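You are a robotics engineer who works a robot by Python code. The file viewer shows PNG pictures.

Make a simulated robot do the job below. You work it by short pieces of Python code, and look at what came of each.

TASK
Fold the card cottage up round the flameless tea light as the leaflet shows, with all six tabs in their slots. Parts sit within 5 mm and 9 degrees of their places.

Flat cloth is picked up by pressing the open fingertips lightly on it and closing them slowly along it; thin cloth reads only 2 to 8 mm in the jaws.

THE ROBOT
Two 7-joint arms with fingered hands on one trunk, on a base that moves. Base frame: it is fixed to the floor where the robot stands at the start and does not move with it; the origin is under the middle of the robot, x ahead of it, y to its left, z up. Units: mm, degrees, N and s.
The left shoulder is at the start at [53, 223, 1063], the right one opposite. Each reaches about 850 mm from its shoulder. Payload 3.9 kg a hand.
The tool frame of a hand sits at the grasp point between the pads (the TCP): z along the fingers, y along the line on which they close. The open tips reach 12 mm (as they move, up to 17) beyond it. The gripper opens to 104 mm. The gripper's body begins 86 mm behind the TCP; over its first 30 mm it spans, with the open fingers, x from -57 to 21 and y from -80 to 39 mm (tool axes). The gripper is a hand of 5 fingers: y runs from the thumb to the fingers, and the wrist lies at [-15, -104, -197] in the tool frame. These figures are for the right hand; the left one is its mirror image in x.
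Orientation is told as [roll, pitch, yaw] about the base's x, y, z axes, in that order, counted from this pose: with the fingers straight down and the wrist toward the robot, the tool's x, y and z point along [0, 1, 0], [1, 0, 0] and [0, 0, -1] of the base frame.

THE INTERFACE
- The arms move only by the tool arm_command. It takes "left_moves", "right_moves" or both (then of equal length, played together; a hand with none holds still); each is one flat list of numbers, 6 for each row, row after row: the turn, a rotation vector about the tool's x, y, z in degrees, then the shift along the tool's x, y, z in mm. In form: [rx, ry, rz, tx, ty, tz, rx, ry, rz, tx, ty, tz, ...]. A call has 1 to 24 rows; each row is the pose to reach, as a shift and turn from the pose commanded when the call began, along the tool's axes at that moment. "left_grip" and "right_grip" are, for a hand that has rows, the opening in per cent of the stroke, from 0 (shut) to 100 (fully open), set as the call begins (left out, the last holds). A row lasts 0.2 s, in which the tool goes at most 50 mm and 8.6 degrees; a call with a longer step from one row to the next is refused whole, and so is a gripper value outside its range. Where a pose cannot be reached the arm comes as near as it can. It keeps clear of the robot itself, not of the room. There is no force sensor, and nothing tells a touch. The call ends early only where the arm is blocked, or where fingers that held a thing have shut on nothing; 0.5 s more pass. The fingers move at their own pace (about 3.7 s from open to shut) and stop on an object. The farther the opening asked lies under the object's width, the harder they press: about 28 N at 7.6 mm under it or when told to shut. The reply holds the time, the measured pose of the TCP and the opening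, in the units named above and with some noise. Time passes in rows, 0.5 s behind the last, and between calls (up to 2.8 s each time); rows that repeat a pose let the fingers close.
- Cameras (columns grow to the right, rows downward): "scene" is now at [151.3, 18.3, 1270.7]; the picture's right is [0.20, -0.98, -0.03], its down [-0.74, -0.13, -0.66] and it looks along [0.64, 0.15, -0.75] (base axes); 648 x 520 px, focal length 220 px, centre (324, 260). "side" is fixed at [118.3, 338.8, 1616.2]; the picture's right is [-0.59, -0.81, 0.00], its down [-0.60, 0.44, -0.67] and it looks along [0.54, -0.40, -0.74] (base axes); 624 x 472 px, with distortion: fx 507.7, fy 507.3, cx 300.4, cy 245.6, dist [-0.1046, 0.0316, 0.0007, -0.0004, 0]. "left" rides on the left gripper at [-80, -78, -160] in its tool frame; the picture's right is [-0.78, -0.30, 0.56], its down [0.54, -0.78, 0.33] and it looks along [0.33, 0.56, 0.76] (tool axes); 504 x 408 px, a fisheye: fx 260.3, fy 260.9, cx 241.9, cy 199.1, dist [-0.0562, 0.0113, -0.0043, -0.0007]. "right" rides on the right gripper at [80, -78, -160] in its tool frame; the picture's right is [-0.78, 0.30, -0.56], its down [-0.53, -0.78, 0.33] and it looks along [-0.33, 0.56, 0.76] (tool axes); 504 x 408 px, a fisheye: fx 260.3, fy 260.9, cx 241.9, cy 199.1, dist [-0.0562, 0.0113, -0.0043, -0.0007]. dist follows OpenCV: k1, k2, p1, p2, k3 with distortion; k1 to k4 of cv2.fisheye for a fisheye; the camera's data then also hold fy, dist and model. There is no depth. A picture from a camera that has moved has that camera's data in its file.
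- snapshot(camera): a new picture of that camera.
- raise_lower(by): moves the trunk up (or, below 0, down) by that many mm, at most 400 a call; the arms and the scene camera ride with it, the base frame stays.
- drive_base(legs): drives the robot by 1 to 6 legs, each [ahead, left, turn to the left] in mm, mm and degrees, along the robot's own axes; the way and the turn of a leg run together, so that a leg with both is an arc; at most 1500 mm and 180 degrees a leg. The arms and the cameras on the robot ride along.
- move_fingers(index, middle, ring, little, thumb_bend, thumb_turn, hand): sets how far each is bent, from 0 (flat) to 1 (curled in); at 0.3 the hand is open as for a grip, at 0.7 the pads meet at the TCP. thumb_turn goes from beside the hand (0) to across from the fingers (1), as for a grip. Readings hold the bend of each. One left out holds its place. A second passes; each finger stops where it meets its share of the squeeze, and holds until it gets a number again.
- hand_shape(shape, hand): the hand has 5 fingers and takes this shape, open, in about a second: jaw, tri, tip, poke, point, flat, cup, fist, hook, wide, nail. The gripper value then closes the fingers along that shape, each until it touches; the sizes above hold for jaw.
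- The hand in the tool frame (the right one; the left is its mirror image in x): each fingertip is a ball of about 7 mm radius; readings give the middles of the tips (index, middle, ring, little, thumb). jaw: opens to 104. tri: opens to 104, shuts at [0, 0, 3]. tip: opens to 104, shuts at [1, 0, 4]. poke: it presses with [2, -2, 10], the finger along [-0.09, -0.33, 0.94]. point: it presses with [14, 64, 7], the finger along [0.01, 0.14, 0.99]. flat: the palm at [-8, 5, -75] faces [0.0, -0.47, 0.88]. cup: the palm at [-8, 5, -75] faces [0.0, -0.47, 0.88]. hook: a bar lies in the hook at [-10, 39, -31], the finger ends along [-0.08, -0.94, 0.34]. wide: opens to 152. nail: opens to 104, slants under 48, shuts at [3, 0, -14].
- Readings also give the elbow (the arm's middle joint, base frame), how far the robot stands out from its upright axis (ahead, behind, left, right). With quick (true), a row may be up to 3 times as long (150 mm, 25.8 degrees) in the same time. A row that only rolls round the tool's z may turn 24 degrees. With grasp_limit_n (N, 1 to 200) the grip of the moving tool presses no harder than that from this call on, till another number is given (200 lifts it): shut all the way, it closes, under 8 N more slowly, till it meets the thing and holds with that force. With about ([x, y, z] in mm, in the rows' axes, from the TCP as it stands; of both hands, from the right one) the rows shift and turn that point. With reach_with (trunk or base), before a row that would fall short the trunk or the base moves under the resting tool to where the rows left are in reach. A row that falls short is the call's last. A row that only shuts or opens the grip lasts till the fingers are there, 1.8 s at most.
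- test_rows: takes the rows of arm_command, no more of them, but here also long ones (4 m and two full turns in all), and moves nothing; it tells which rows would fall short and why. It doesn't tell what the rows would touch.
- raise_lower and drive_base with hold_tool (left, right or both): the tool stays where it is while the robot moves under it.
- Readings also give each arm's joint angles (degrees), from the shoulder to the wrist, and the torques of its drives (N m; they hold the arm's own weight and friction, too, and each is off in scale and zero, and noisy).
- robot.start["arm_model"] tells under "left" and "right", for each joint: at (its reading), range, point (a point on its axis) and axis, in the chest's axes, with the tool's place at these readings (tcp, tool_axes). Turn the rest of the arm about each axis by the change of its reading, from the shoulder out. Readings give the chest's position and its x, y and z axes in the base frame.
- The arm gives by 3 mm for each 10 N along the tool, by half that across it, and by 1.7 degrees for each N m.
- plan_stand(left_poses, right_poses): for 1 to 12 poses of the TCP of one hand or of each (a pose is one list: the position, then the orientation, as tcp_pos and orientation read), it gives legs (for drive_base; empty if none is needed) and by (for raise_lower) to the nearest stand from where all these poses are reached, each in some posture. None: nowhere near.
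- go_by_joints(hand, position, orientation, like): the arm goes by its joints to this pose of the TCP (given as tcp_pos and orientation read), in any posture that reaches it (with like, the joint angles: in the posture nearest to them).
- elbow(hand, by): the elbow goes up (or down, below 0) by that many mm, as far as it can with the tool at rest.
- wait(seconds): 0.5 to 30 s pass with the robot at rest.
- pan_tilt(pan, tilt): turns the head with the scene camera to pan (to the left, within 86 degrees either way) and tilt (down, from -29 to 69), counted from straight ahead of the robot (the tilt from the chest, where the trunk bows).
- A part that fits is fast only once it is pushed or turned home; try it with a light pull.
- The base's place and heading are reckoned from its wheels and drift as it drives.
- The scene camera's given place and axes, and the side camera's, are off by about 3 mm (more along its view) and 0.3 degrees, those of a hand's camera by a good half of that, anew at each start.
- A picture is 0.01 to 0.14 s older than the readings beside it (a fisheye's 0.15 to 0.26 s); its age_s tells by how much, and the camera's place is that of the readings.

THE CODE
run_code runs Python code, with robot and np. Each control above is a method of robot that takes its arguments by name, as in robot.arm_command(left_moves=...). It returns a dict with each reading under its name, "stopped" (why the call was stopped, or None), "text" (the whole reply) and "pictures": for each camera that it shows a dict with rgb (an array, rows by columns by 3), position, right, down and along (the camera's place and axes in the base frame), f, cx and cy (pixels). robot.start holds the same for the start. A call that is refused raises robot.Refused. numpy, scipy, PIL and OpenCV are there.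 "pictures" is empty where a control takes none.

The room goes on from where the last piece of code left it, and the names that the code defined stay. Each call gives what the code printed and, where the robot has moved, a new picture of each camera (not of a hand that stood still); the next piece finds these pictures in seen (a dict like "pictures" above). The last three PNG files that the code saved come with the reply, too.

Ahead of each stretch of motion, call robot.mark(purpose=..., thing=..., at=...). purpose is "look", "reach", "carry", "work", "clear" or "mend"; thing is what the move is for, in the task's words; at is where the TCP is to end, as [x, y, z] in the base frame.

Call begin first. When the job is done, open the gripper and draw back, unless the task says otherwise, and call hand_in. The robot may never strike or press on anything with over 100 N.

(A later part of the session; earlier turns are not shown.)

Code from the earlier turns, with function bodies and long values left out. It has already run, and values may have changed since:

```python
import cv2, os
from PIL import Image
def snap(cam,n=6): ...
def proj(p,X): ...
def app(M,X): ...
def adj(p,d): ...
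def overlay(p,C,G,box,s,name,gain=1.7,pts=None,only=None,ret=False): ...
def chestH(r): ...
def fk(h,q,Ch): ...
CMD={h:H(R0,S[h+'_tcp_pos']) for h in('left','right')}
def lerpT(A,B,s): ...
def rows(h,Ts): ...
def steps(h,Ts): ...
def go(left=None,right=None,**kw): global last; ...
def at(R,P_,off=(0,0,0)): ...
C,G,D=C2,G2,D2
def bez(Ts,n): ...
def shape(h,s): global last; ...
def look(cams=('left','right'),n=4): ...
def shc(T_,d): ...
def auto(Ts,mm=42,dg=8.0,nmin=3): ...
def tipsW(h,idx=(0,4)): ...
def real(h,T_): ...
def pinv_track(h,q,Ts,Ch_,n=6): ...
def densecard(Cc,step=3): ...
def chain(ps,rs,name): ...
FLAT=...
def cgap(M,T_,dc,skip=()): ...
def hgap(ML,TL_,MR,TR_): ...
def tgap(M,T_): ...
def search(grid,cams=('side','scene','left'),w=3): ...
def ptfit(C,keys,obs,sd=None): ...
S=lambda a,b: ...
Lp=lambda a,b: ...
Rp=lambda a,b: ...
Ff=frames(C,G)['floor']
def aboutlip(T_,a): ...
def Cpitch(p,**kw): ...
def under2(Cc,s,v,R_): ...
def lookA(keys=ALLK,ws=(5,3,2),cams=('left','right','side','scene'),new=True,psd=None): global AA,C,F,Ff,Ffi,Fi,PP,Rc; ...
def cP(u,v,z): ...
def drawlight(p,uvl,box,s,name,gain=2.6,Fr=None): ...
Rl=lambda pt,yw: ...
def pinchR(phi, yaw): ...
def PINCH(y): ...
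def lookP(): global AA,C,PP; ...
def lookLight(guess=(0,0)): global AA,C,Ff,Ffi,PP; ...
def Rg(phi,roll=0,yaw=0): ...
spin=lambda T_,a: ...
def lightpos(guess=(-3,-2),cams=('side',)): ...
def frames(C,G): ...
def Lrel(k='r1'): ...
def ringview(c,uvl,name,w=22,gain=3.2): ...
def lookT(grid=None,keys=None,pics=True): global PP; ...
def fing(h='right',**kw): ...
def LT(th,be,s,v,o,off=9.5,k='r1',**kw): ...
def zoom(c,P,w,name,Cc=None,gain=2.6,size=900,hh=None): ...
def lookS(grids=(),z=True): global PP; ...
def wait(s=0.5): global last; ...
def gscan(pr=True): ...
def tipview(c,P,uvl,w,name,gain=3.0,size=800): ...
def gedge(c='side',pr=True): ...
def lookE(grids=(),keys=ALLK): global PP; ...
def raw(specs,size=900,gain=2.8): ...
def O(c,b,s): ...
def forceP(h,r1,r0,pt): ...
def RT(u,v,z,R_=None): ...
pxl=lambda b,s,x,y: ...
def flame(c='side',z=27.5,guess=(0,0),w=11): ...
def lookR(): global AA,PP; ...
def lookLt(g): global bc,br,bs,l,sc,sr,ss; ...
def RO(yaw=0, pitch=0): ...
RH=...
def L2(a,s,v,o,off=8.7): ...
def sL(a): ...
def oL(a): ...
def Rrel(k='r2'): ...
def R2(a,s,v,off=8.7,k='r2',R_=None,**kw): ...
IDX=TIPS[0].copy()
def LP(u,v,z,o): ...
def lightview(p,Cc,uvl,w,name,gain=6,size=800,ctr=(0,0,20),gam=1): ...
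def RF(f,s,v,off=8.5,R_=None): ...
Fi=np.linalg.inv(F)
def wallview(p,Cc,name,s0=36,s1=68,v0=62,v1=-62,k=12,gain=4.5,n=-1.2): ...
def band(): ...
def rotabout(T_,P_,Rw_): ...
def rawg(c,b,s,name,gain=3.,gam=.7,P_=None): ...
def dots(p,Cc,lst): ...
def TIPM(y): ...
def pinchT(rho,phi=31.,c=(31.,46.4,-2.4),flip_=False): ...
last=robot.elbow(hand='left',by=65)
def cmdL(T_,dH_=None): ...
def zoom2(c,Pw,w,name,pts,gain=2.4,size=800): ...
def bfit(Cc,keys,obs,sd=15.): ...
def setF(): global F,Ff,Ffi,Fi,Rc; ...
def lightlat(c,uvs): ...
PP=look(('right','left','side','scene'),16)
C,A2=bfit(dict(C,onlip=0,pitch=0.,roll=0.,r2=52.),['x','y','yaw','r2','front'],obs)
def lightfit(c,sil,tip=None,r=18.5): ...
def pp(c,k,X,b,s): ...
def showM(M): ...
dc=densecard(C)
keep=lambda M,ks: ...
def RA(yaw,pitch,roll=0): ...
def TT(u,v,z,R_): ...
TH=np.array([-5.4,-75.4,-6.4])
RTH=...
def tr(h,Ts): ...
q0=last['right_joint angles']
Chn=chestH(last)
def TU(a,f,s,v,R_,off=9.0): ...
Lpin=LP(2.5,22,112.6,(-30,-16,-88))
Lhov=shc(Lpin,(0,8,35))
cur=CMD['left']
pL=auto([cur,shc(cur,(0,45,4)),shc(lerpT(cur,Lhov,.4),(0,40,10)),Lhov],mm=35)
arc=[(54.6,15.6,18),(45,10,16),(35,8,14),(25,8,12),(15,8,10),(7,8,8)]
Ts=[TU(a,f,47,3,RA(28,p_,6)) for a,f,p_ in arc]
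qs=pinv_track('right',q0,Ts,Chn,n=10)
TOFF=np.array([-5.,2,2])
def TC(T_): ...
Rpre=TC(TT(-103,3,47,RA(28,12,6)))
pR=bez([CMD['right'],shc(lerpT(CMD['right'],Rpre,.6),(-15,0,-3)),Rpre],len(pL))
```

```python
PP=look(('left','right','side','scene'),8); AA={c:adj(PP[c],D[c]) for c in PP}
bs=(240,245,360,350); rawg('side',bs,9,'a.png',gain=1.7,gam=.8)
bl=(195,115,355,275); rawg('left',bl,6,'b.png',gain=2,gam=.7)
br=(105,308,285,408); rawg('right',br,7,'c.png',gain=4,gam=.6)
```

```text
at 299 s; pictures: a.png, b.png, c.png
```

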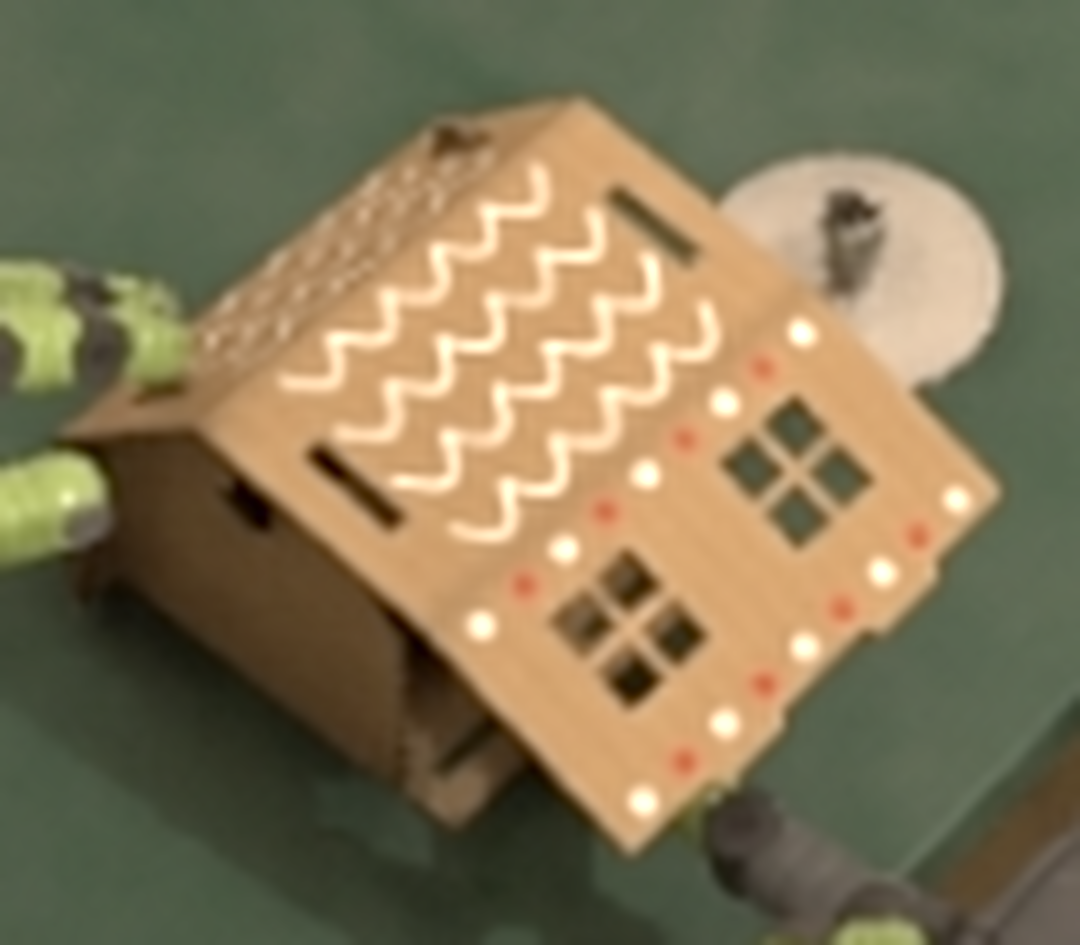

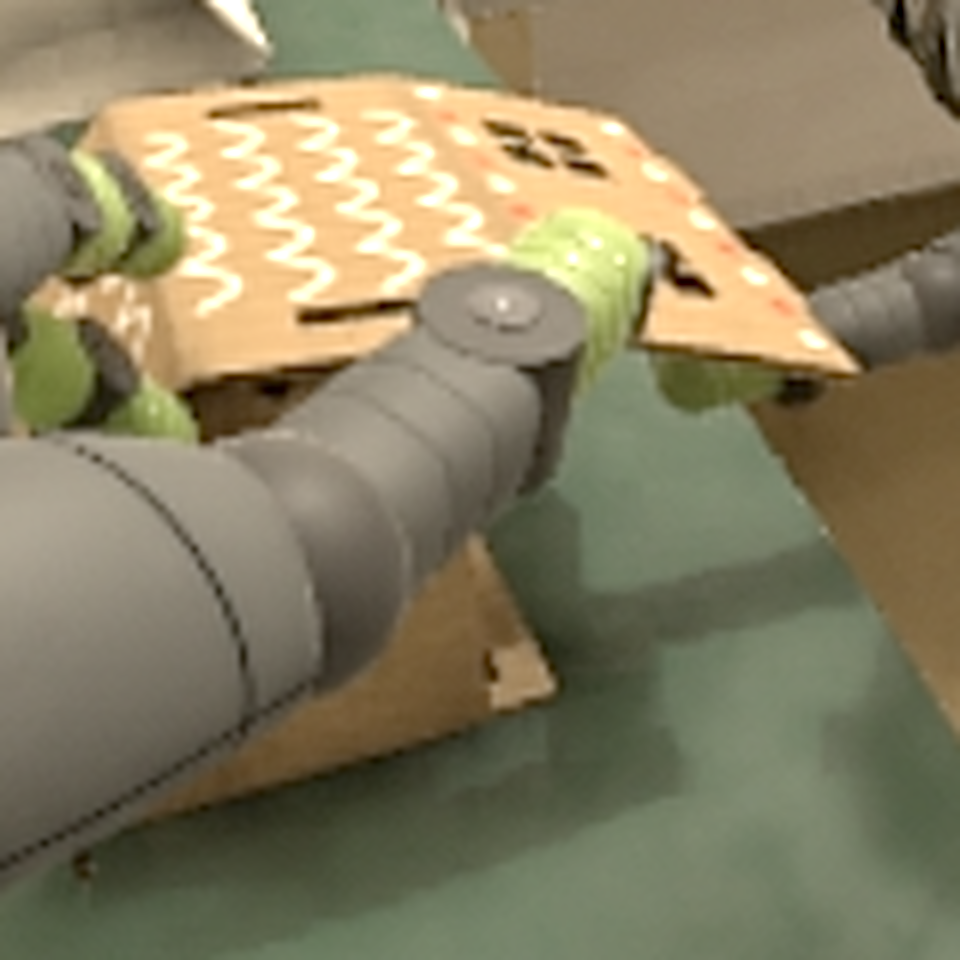

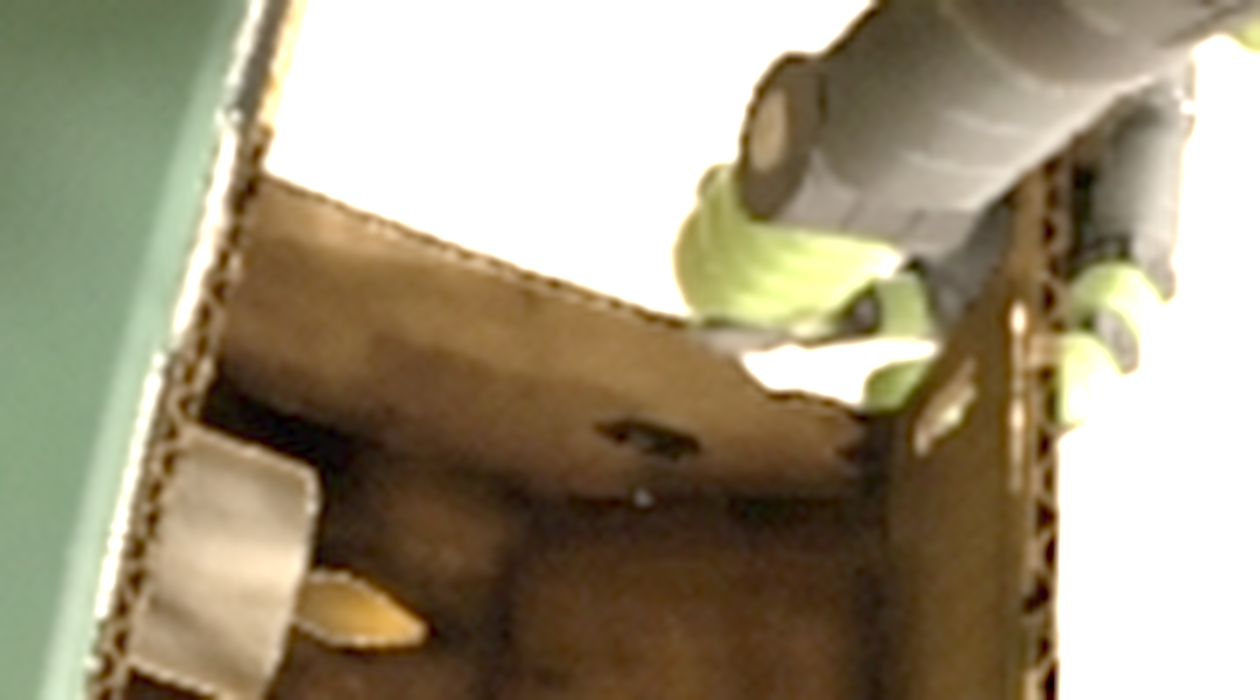

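```python
s_=O('side',bs,9); l_=O('left',bl,6); r_=O('right',br,7)
obs=[s_('front',(6.7,v,-1.2),x,y) for v,x,y in [(48.3,481,625),(24.2,564,549),(0,646,474),(-24.2,724,402),(-48.3,801,331)]]
obs+=[s_('front',(52.8,v,-1.2),x,y) for v,x,y in [(48.3,643,802),(24.2,724,723),(0,804,646),(-24.2,881,572),(-48.3,956,499)]]
obs+=[s_('r2',(0,57.5,-1.2),197,424),s_('r2',(0,-57.5,-1.2),580,95),s_('r1',(0,57.5,-1.2),62,436),s_('floor',(-56.5,44.2,1.2),455,830)]
obs+=[l_('front',(52.8,v,-1.2),x,y) for v,x,y in [(48.3,813,340),(24.2,754,275),(0,702,219),(-24.2,655,170),(-48.3,612,127)]]
obs+=[l_('front',(6.7,v,-1.2),x,y) for v,x,y in [(0,502,182),(-24.2,463,135),(-48.3,428,92)]]
obs+=[l_('r2',(0,57.5,-1.2),184,384),l_('r2',(0,-57.5,-1.2),110,100),l_('floor',(-56.5,44.2,1.2),559,691)]
obs+=[r_('floor',(-56.5,44.2,0),262,125),r_('floor',(-42.6,44.2,2.4),268,175),r_('gL',(65.3,0,0),648,439)]
Cold=dict(C); C,AA=bfit(dict(C,y=22),['x','y','yaw','r2','front'],obs); setF()
print('L tips',app(Fi,tipsW('left',(0,1,2,3,4))).round(1).tolist(),'cmd idx',app(Fi@CMD['left'],IDX).round(1))
print('R thumb cam',app(Fi,tipsW('right',(4,))).round(1),'cmd',app(Fi@CMD['right'],TH).round(1))
px=lambda b,s,x,y:np.array([b[0]+(x+.5)/s-.5,b[1]+(y+.5)/s-.5])
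lightfit('right',[(px(br,7,250,442),1),(px(br,7,180,686),-1)],tip=px(br,7,428,631))
print(app(Fi,np.array(AA['right']['position'])))
overlay(AA['right'],C,G,br,7,'c.png',4,pts=np.vstack([tipsW('left',(0,1,2,4)),tipsW('right',(4,))]))
overlay(AA['left'],C,G,bl,6,'b.png',2,pts=np.vstack([tipsW('left',(0,1,2,4)),tipsW('right',(4,))]))
overlay(AA['side'],C,G,(200,240,380,430),5,'a.png',1.7,pts=np.vstack([tipsW('left',(0,1,2,4)),tipsW('right',(0,1,4))]))
```

```text
{'x': 610.5, 'y': 18.1, 'yaw': 12.2, 'r2': 53.4, 'front': 15.2} [ 0.   0.1 -0.   0.  -0.1  0.1 -0.   0.  -0.1  0.   0.2 -0.1  0.2 -0.1  0.2 -0.1  0.2 -0.3  0.1 -0.3 -0.5  0.6 -0.1  0.7 -1.1  0.9  0.4  0.4 -1.5  0.5 -0.6
  0.3 -0.1  0.   0.4 -0.3  1.  -0.7 -0.3  0.5  0.4 -0.1  1.1 -0.3  0.1  0.2  1.2  0.  -1.6 -0.9 -0.3  0.7 -0.6  1.4  0.6 -2.5]
L tips [[0.0, 54.0, 144.5], [18.9, 40.7, 134.5], [37.9, 50.2, 121.7], [61.5, 75.1, 112.3], [-20.1, 99.9, 172.4]] cmd idx [  4.8  63.  140.6]
R thumb cam [[-98.   23.4  44.6]] cmd [-99.2  27.7  45. ]
  n [-0.31  0.95] offset 3.91
  n [-0.16  0.99] offset 2.1
  n [-0.23  0.97] offset 2.3
[-244.77  -55.94   -3.98]
at 299 s; pictures: c.png, b.png, a.png
```

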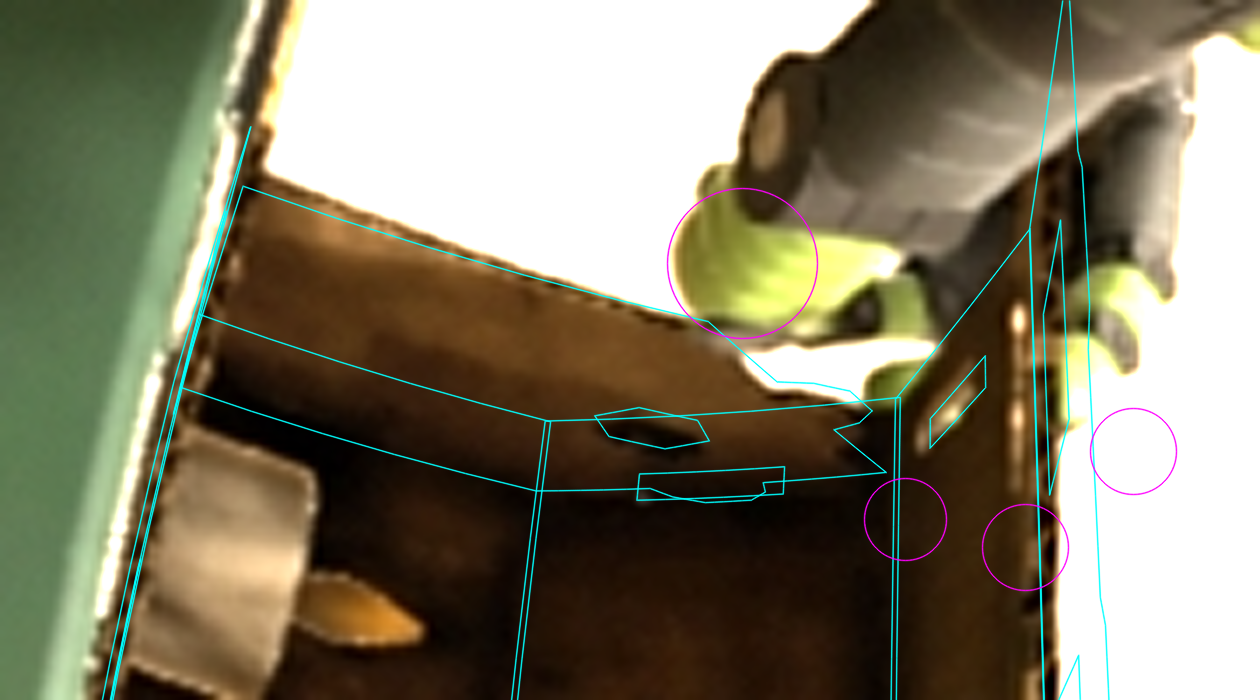

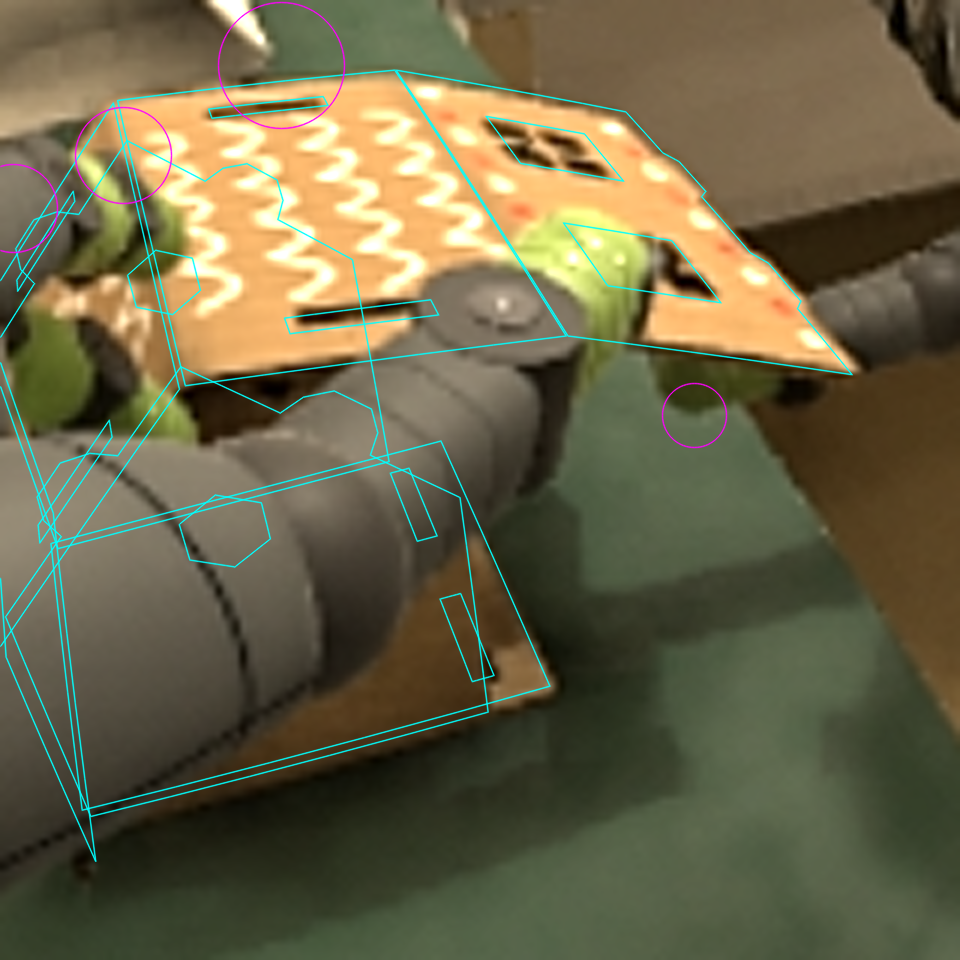

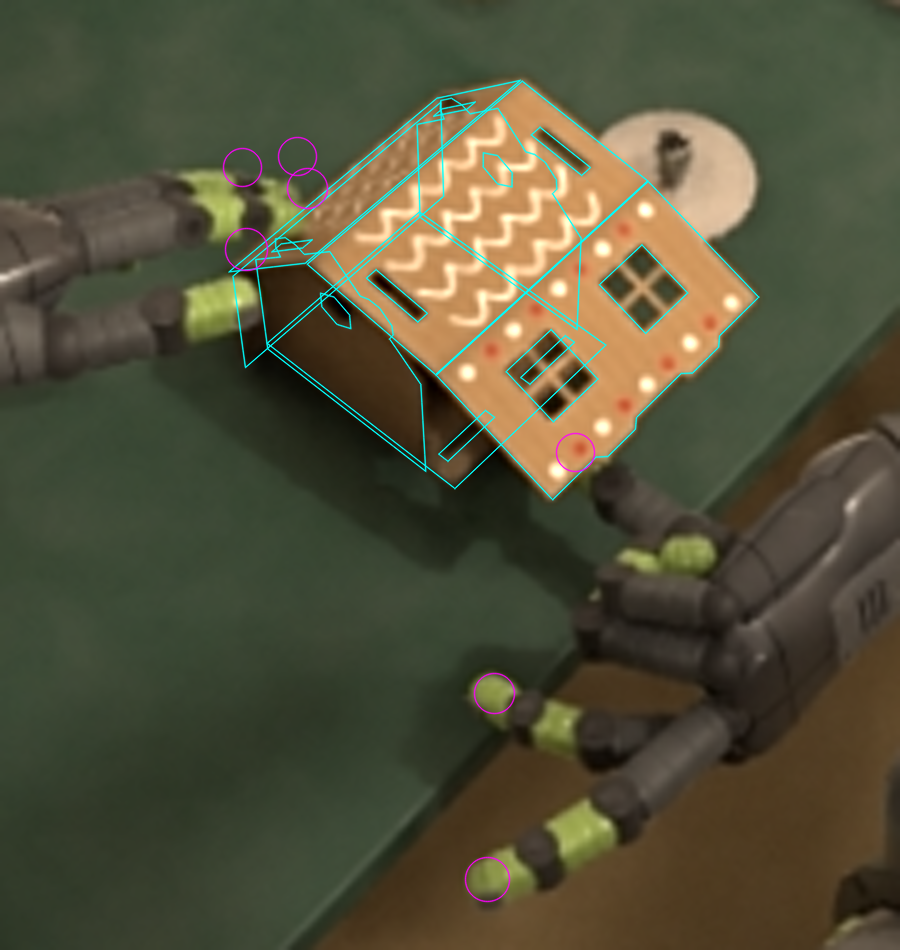

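```python
r=robot.snapshot(camera='left'); print({k:v for k,v in r.items() if k not in('pictures','text')}); print({k:v for k,v in r['pictures']['left'].items() if k!='rgb'})
```

```text
{'stopped': None, 'taken': ''}
{'position': array([ 548.3,  281.3, 1028.4]), 'right': array([-0.98, -0.03, -0.17]), 'down': array([ 0.11,  0.65, -0.75]), 'along': array([ 0.14, -0.76, -0.64]), 'f': 260.3, 'cx': 241.9, 'cy': 199.1, 'fy': 260.9, 'dist': array([-0.06,  0.01, -0.  , -0.  ]), 'model': 'fisheye', 'age_s': 0.219}
at 299 s; pictures: none, as the robot has not moved
```

```python
dc=densecard(C)
Lh=LP(12,24,122,(-30,-16,-88)); print(cgap(FLAT,real('left',Lh),dc))
robot.mark(purpose='reach',thing='card cottage',at=Lh[:3,3].tolist())
go(left=auto([CMD['left'],Lh],mm=16)); 
PP=look(('left','right','side','scene'),8); AA={c:adj(PP[c],D[c]) for c in PP}
pts=np.vstack([tipsW('left',(0,1,2,4)),tipsW('right',(4,))])
overlay(AA['right'],C,G,br,7,'c.png',4,pts=pts)
bl=(180,100,370,290); overlay(AA['left'],C,G,bl,5,'b.png',2,pts=pts)
overlay(AA['side'],C,G,(200,240,380,430),5,'a.png',1.7,pts=pts)
```

```text
(9.8, 'idx0', 'r1')
t 300.6 stopped None
left tcp [600.0, 124.8, 850.8] [-30.3, -16.2, -75.6] err [-0.34 -2.69  1.89 -0.26  0.23  0.14] open 0.0
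   q [63.2, 53.7, -53.0, 90.3, 126.2, -74.1, -38.6] tau [14.42, 4.75, 6.37, 2.31, 0.98, 0.41, -0.14]
   bend [0.0, 0.0, 0.0, 0.0, 0.7, 0.0] tips [[-12.2, 96.5, -24.6], [11.2, 105.4, -18.7], [33.1, 97.9, -24.4], [54.6, 74.8, -36.5], [-40.8, 55.9, -46.8]]
right tcp [461.6, 83.4, 832.3] [-77.8, -6.0, 131.5] err [ 0.63 -0.67  0.6   0.01  0.19 -0.36] open 82.8
   q [72.7, 35.5, -104.4, 127.7, -49.1, -11.1, 27.4] tau [8.25, -0.49, 4.91, 3.1, -0.4, -0.12, 0.2]
   bend [0.58, 0.03, 1.0, 1.0, 0.07, 0.99] tips [[6.3, 21.7, 4.7], [-11.6, 102.4, -14.6], [-24.8, -9.4, -62.1], [-35.8, -9.6, -66.7], [-5.4, -75.4, -6.4]]
at 301 s; pictures: scene, left, side, c.png, b.png, a.png
```

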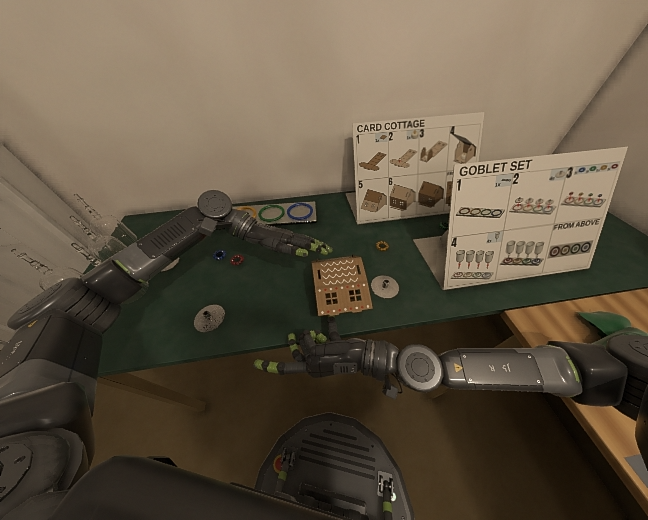

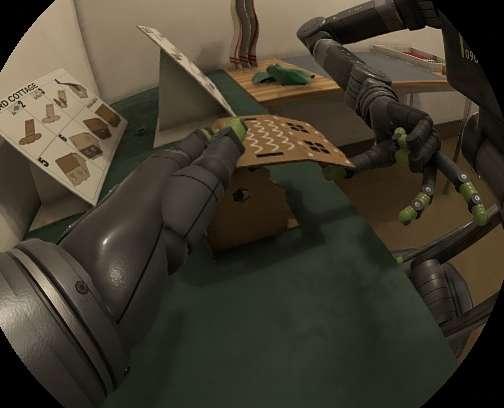

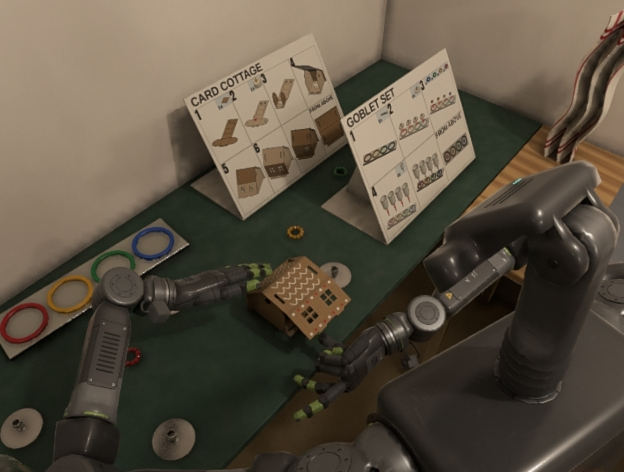

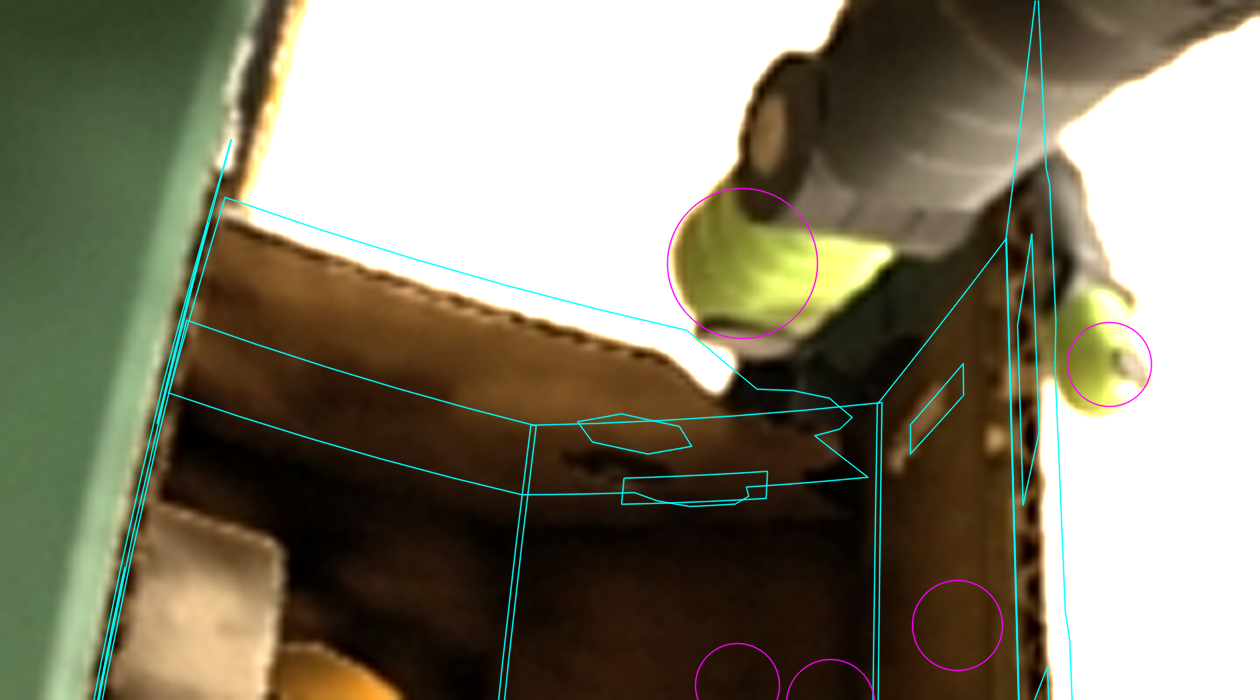

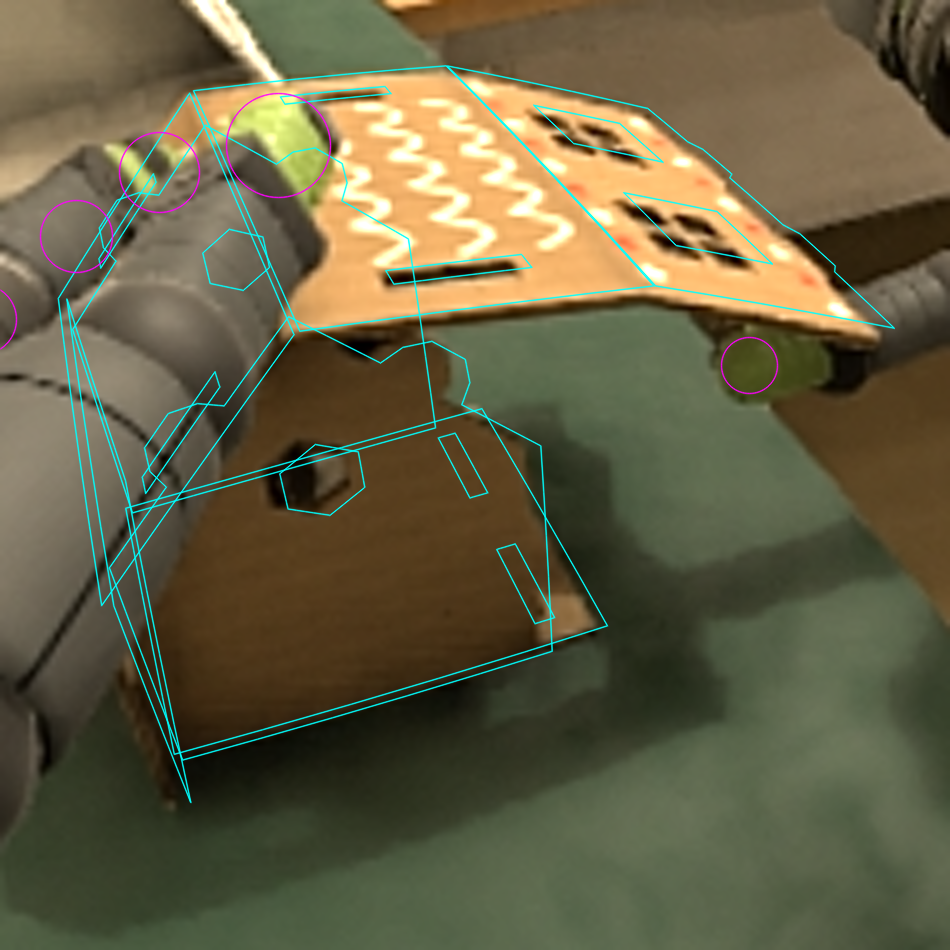

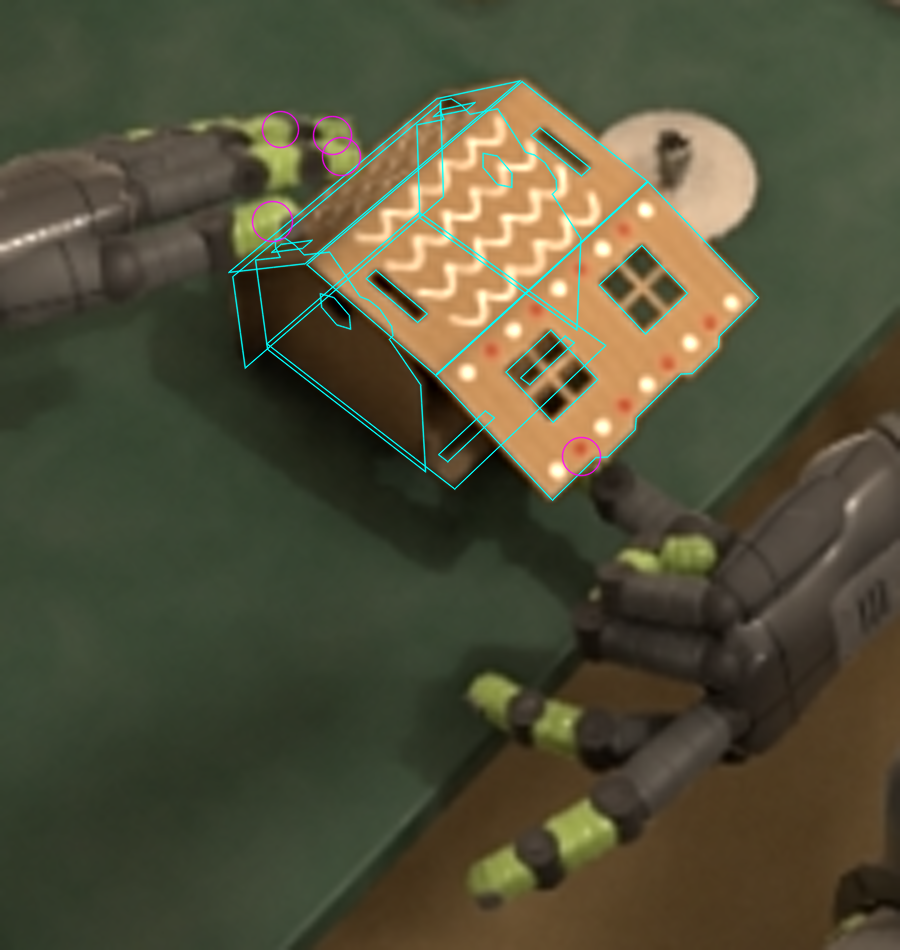

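```python
PP['left']=snap('left',30); PP['right']=snap('right',20)
rawg('left',bl,5,'a.png',gain=2.5,gam=.65)
bw=(226,180,258,212); rawg('left',bw,28,'b.png',gain=4,gam=.7)
br=(105,308,265,408); rawg('right',br,8,'c.png',gain=4,gam=.6)
```

```text
at 301 s; pictures: a.png, b.png, c.png
```

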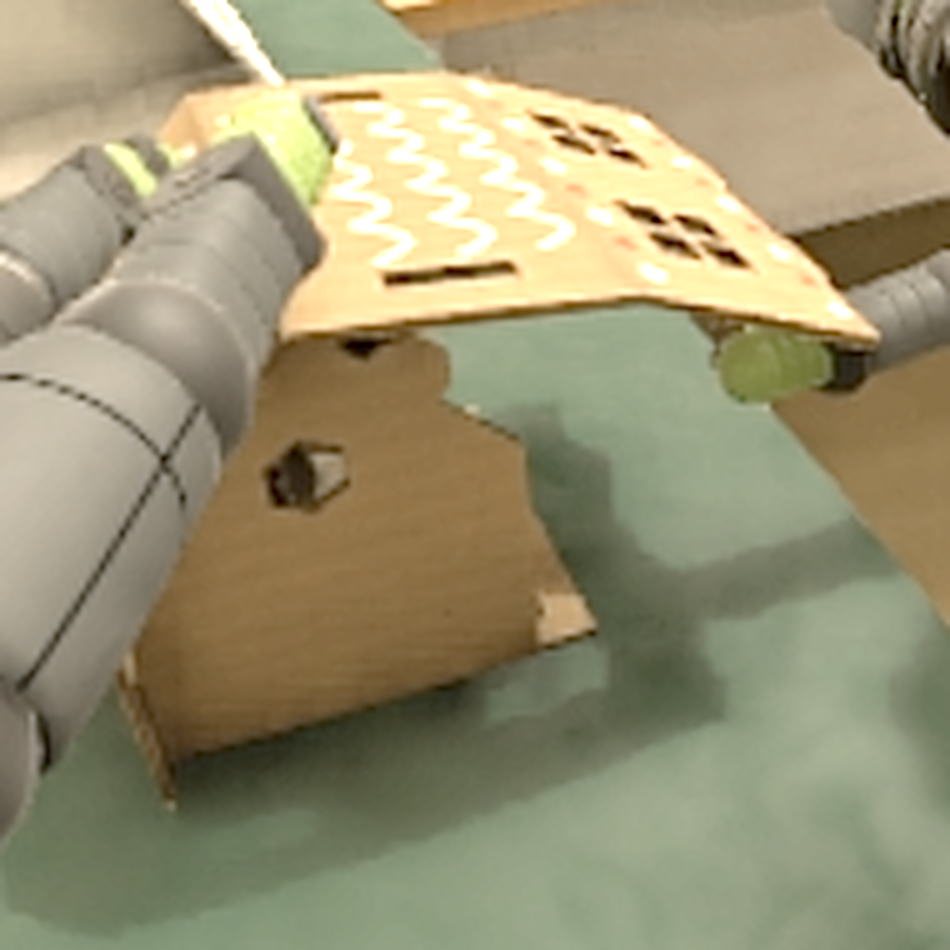

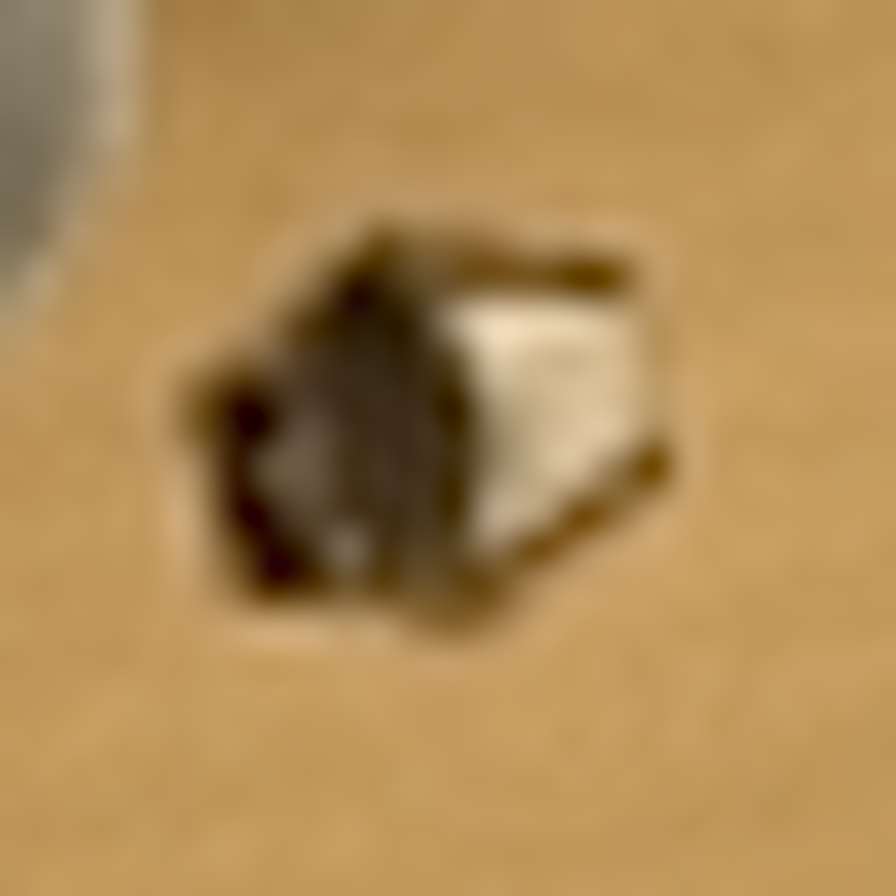

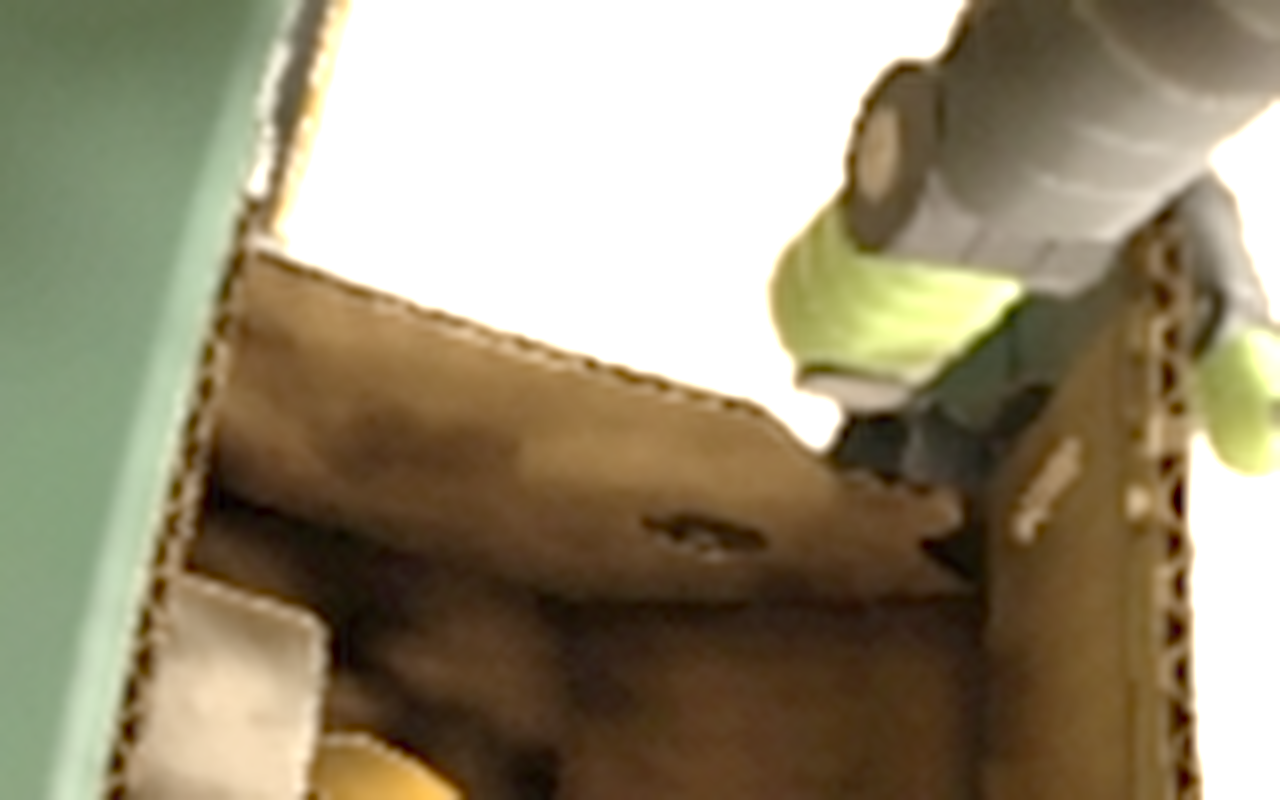

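```python
l_=O('left',bl,5); r_=O('right',br,8); w_=O('left',bw,28)
obs=obs[:14]+[w_('gL',(65.3,0,-1.2),425,425),l_('floor',(-56.5,44.2,1.2),600,631),l_('r2',(0,57.5,-1.2),279,334),l_('r2',(0,-57.5,-1.2),187,96),l_('front',(58.6,57.5,-1.2),880,338),l_('front',(6.7,48.3,-1.2),652,273),l_('front',(6.7,24.2,-1.2),600,215),l_('back',(0,57.5,0),170,806),l_('gL',(59,42.6,-1.2),520,440)]
obs+=[r_('floor',(-56.5,44.2,0),254,198),r_('floor',(-42.6,44.2,2.4),256,250),r_('gL',(65.3,0,0),705,533),r_('gL',(59,42.6,0),750,403),r_('back',(60,43,1.2),555,600)]
C,AA=bfit(C,['x','y','yaw','r2','front'],obs); setF()
lightfit('right',[(px(br,8,250,592),1)])
lightfit('left',[(px(bw,28,478,450),1)])
print('R thumb cam',app(Fi,tipsW('right',(4,))).round(1),'cmd',app(Fi@CMD['right'],TH).round(1)); print('L tips',app(Fi,tipsW('left',(0,1,2,3,4))).round(1).tolist(),'cmd idx',app(Fi@CMD['left'],IDX).round(1))
```

```text
{'x': 611.4, 'y': 16.4, 'yaw': 11.5, 'r2': 54.3, 'front': 15.1} [-0.1 -0.2 -0.1 -0.1 -0.1  0.   0.1  0.   0.2  0.2 -0.3 -0.2 -0.2 -0.  -0.1  0.   0.   0.   0.1  0.1 -0.2 -0.2  0.7  0.3 -0.7 -0.1  0.3 -0.2  0.3  1.1 -0.8
 -0.5  0.2 -0.6 -0.2 -1.   0.2  0.  -0.7 -0.1 -0.6 -0.   0.2 -0.7  1.3  1.5 -0.9 -0.1 -0.4  0.8 -1.1 -1.4  0.5  0.1  2.4  0.2]
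  n [-0.28  0.96] offset -2.04
  n [ 1.   -0.09] offset -23.96
R thumb cam [[-105.1   26.7   47.8]] cmd [-100.1   28.4   45. ]
L tips [[11.7, 24.7, 122.9], [29.6, 12.2, 109.2], [51.1, 18.6, 101.1], [74.6, 41.8, 94.2], [-4.0, 72.4, 143.5]] cmd idx [ 16.3  27.2 115. ]
at 301 s; pictures: none, as the robot has not moved
```

```python
lightview(AA['left'],C,(-24.8,-9.4),30,'a.png',gain=4,size=700)
t=np.linspace(0,2*np.pi,50)
def lpts(uv): return np.vstack([app(Ff,np.c_[uv[0]+r_*np.cos(t),uv[1]+r_*np.sin(t),np.full(50,z)]) for z,r_ in((1.2,18.4),(18.2,18.4),(26,5),(38,.3))])
def lv(c,b,s,uv,name,gain=4,pts=None):
    a=overlay(AA[c],C,G,b,s,name,gain,ret=True,only=('floor','gL','gR'),pts=pts)
    for u_ in (proj(AA[c],lpts(uv))-b[:2]+.5)*s-.5: cv2.circle(a,(int(u_[0]),int(u_[1])),2,(255,0,255),-1)
    Image.fromarray(a).save(name)
lv('right',br,8,(-24.8,-9.4),'b.png')
for yaw in(20,28):
  for p_ in (22,28):
        T_=TT(-24.3,-9.3,12.5,RA(yaw,p_,10))
        print(yaw,p_,'cam',app(T_,[80,-78,-160]).round(0),tgap(keep(RTH,('thu',)),T_),tgap([m for m in RTH if m[2][:3]=='cam'],T_),[ (a,)+cgap(RTH,T_,densecard(dict(C,r2=a,front=14)),skip=('thumb0','thumb1')) for a in (42,35,28,20)])
```

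```text
20 22 cam [435. -78. 777.] (7, 'idx0', 114, 'wrist0') (999, 'cam0', 159, 'cam0') [(42, -4.8, 'palmL0', 'front'), (35, 4.0, 'wrist0', 'front'), (28, 7.6, 'ring0', 'gL'), (20, 7.6, 'ring0', 'gL')]
20 28 cam [433. -79. 796.] (5, 'idx0', 114, 'wrist0') (999, 'cam0', 159, 'cam0') [(42, -16.0, 'wrist0', 'front'), (35, -10.5, 'wrist0', 'front'), (28, -0.8, 'wrist0', 'front'), (20, 4.8, 'ring0', 'gL')]
28 22 cam [447. -99. 777.] (7, 'idx0', 99, 'wrist0') (999, 'cam0', 144, 'cam0') [(42, -8.2, 'wrist0', 'front'), (35, 1.9, 'wrist0', 'front'), (28, 14.3, 'wrist0', 'front'), (20, 14.3, 'ring0', 'gL')]
28 28 cam [ 446. -100.  796.] (5, 'idx0', 101, 'wrist0') (999, 'cam0', 144, 'cam0') [(42, -21.0, 'wrist0', 'front'), (35, -13.3, 'wrist0', 'front'), (28, -1.7, 'wrist0', 'front'), (20, 10.8, 'ring0', 'gL')]
at 301 s; pictures: a.png, b.png
```

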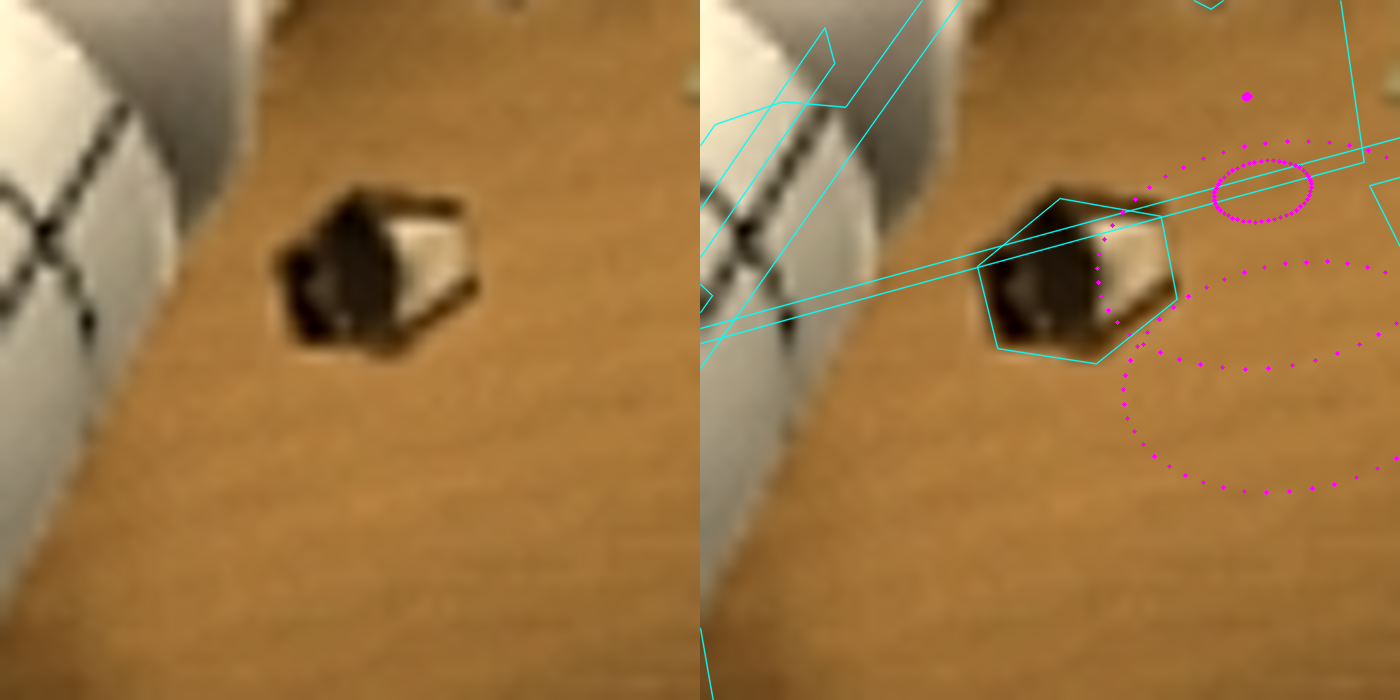

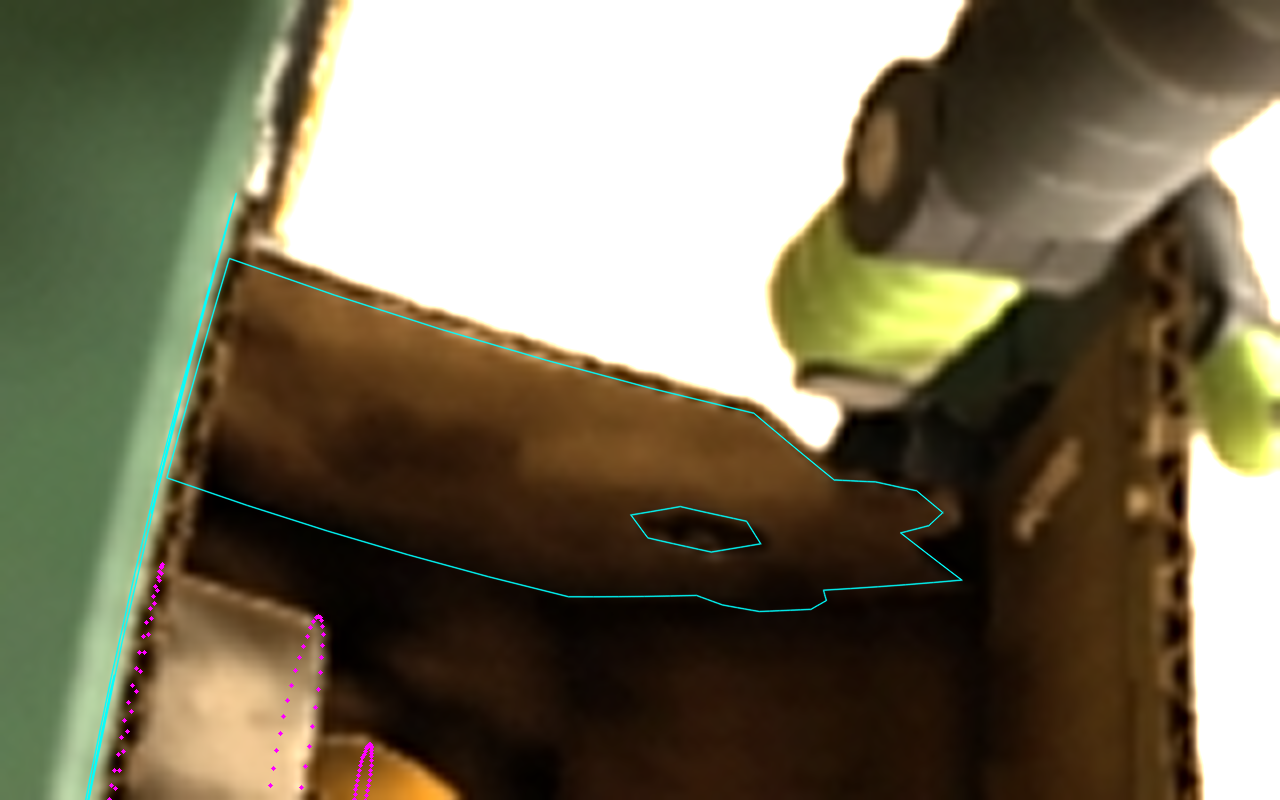

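```python
TOFF=np.array([-5.,-1.7,2.8])
Lp=LP(3,22,112.6-4.5,(-30,-16,-88))
pL=bez([CMD['left'],LP(3,22,120,(-30,-16,-88)),Lp],5)
arc=[(54.3,15.1,10,14),(50,11,9,14),(44,8,8,13),(37,7,8,12),(30,7,8,11),(24,7,8,10)]
Ts=[TC(TU(a,f,48,18,RA(26,p_,6),off=o_)) for a,f,p_,o_ in arc]
pR=bez([CMD['right'],Ts[0]],5)+Ts[1:]
print(steps('right',pR),[app(Fi@T_,TH).round(0).tolist() for T_ in Ts])
robot.mark(purpose='mend',thing='card cottage roof',at=Ts[-1][:3,3].tolist())
l_0b=last
go(left=pL,right=pR)
C['r2']=24;C['front']=7
lookR(); pts=np.vstack([tipsW('left',(0,1,2,4)),tipsW('right',(4,))])
overlay(AA['left'],C,G,(170,70,390,290),4,'b.png',2,pts=pts)
overlay(AA['side'],C,G,(200,220,380,400),5,'a.png',1.7,pts=pts)
```

```text
(10, np.float64(15.3), np.float64(1.6)) [[-94.0, 20.0, 59.0], [-99.0, 20.0, 70.0], [-103.0, 20.0, 84.0], [-105.0, 20.0, 99.0], [-104.0, 20.0, 114.0], [-102.0, 20.0, 126.0]]
t 303.0 stopped None
left tcp [593.6, 121.7, 838.7] [-30.0, -16.5, -76.2] err [-0.54 -0.49  3.69 -0.49 -0.12  0.34] open 0.0
   q [61.3, 53.5, -53.1, 91.2, 125.6, -72.8, -39.9] tau [14.96, 5.64, 6.25, 2.7, 0.91, 0.19, -0.12]
   bend [0.0, 0.0, 0.0, 0.0, 0.7, 0.0] tips [[-12.1, 95.9, -25.6], [11.2, 105.4, -18.7], [33.1, 97.9, -24.4], [54.6, 74.8, -36.5], [-40.8, 55.9, -46.8]]
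right tcp [466.8, 77.8, 913.9] [-81.7, -5.9, 126.5] err [-0.1  -1.67  0.72 -0.19  0.18 -0.09] open 79.7
   q [87.3, 34.7, -107.6, 137.8, -35.8, -25.7, 23.6] tau [9.01, -0.8, 4.93, 2.31, -0.68, -0.26, 0.15]
   bend [0.58, 0.03, 1.0, 1.0, 0.14, 0.97] tips [[6.3, 21.7, 4.7], [-11.6, 102.4, -14.6], [-24.8, -9.4, -62.1], [-35.8, -9.6, -66.7], [-1.6, -71.6, -4.0]]
at 303 s; pictures: scene, right, left, side, b.png, a.png
```

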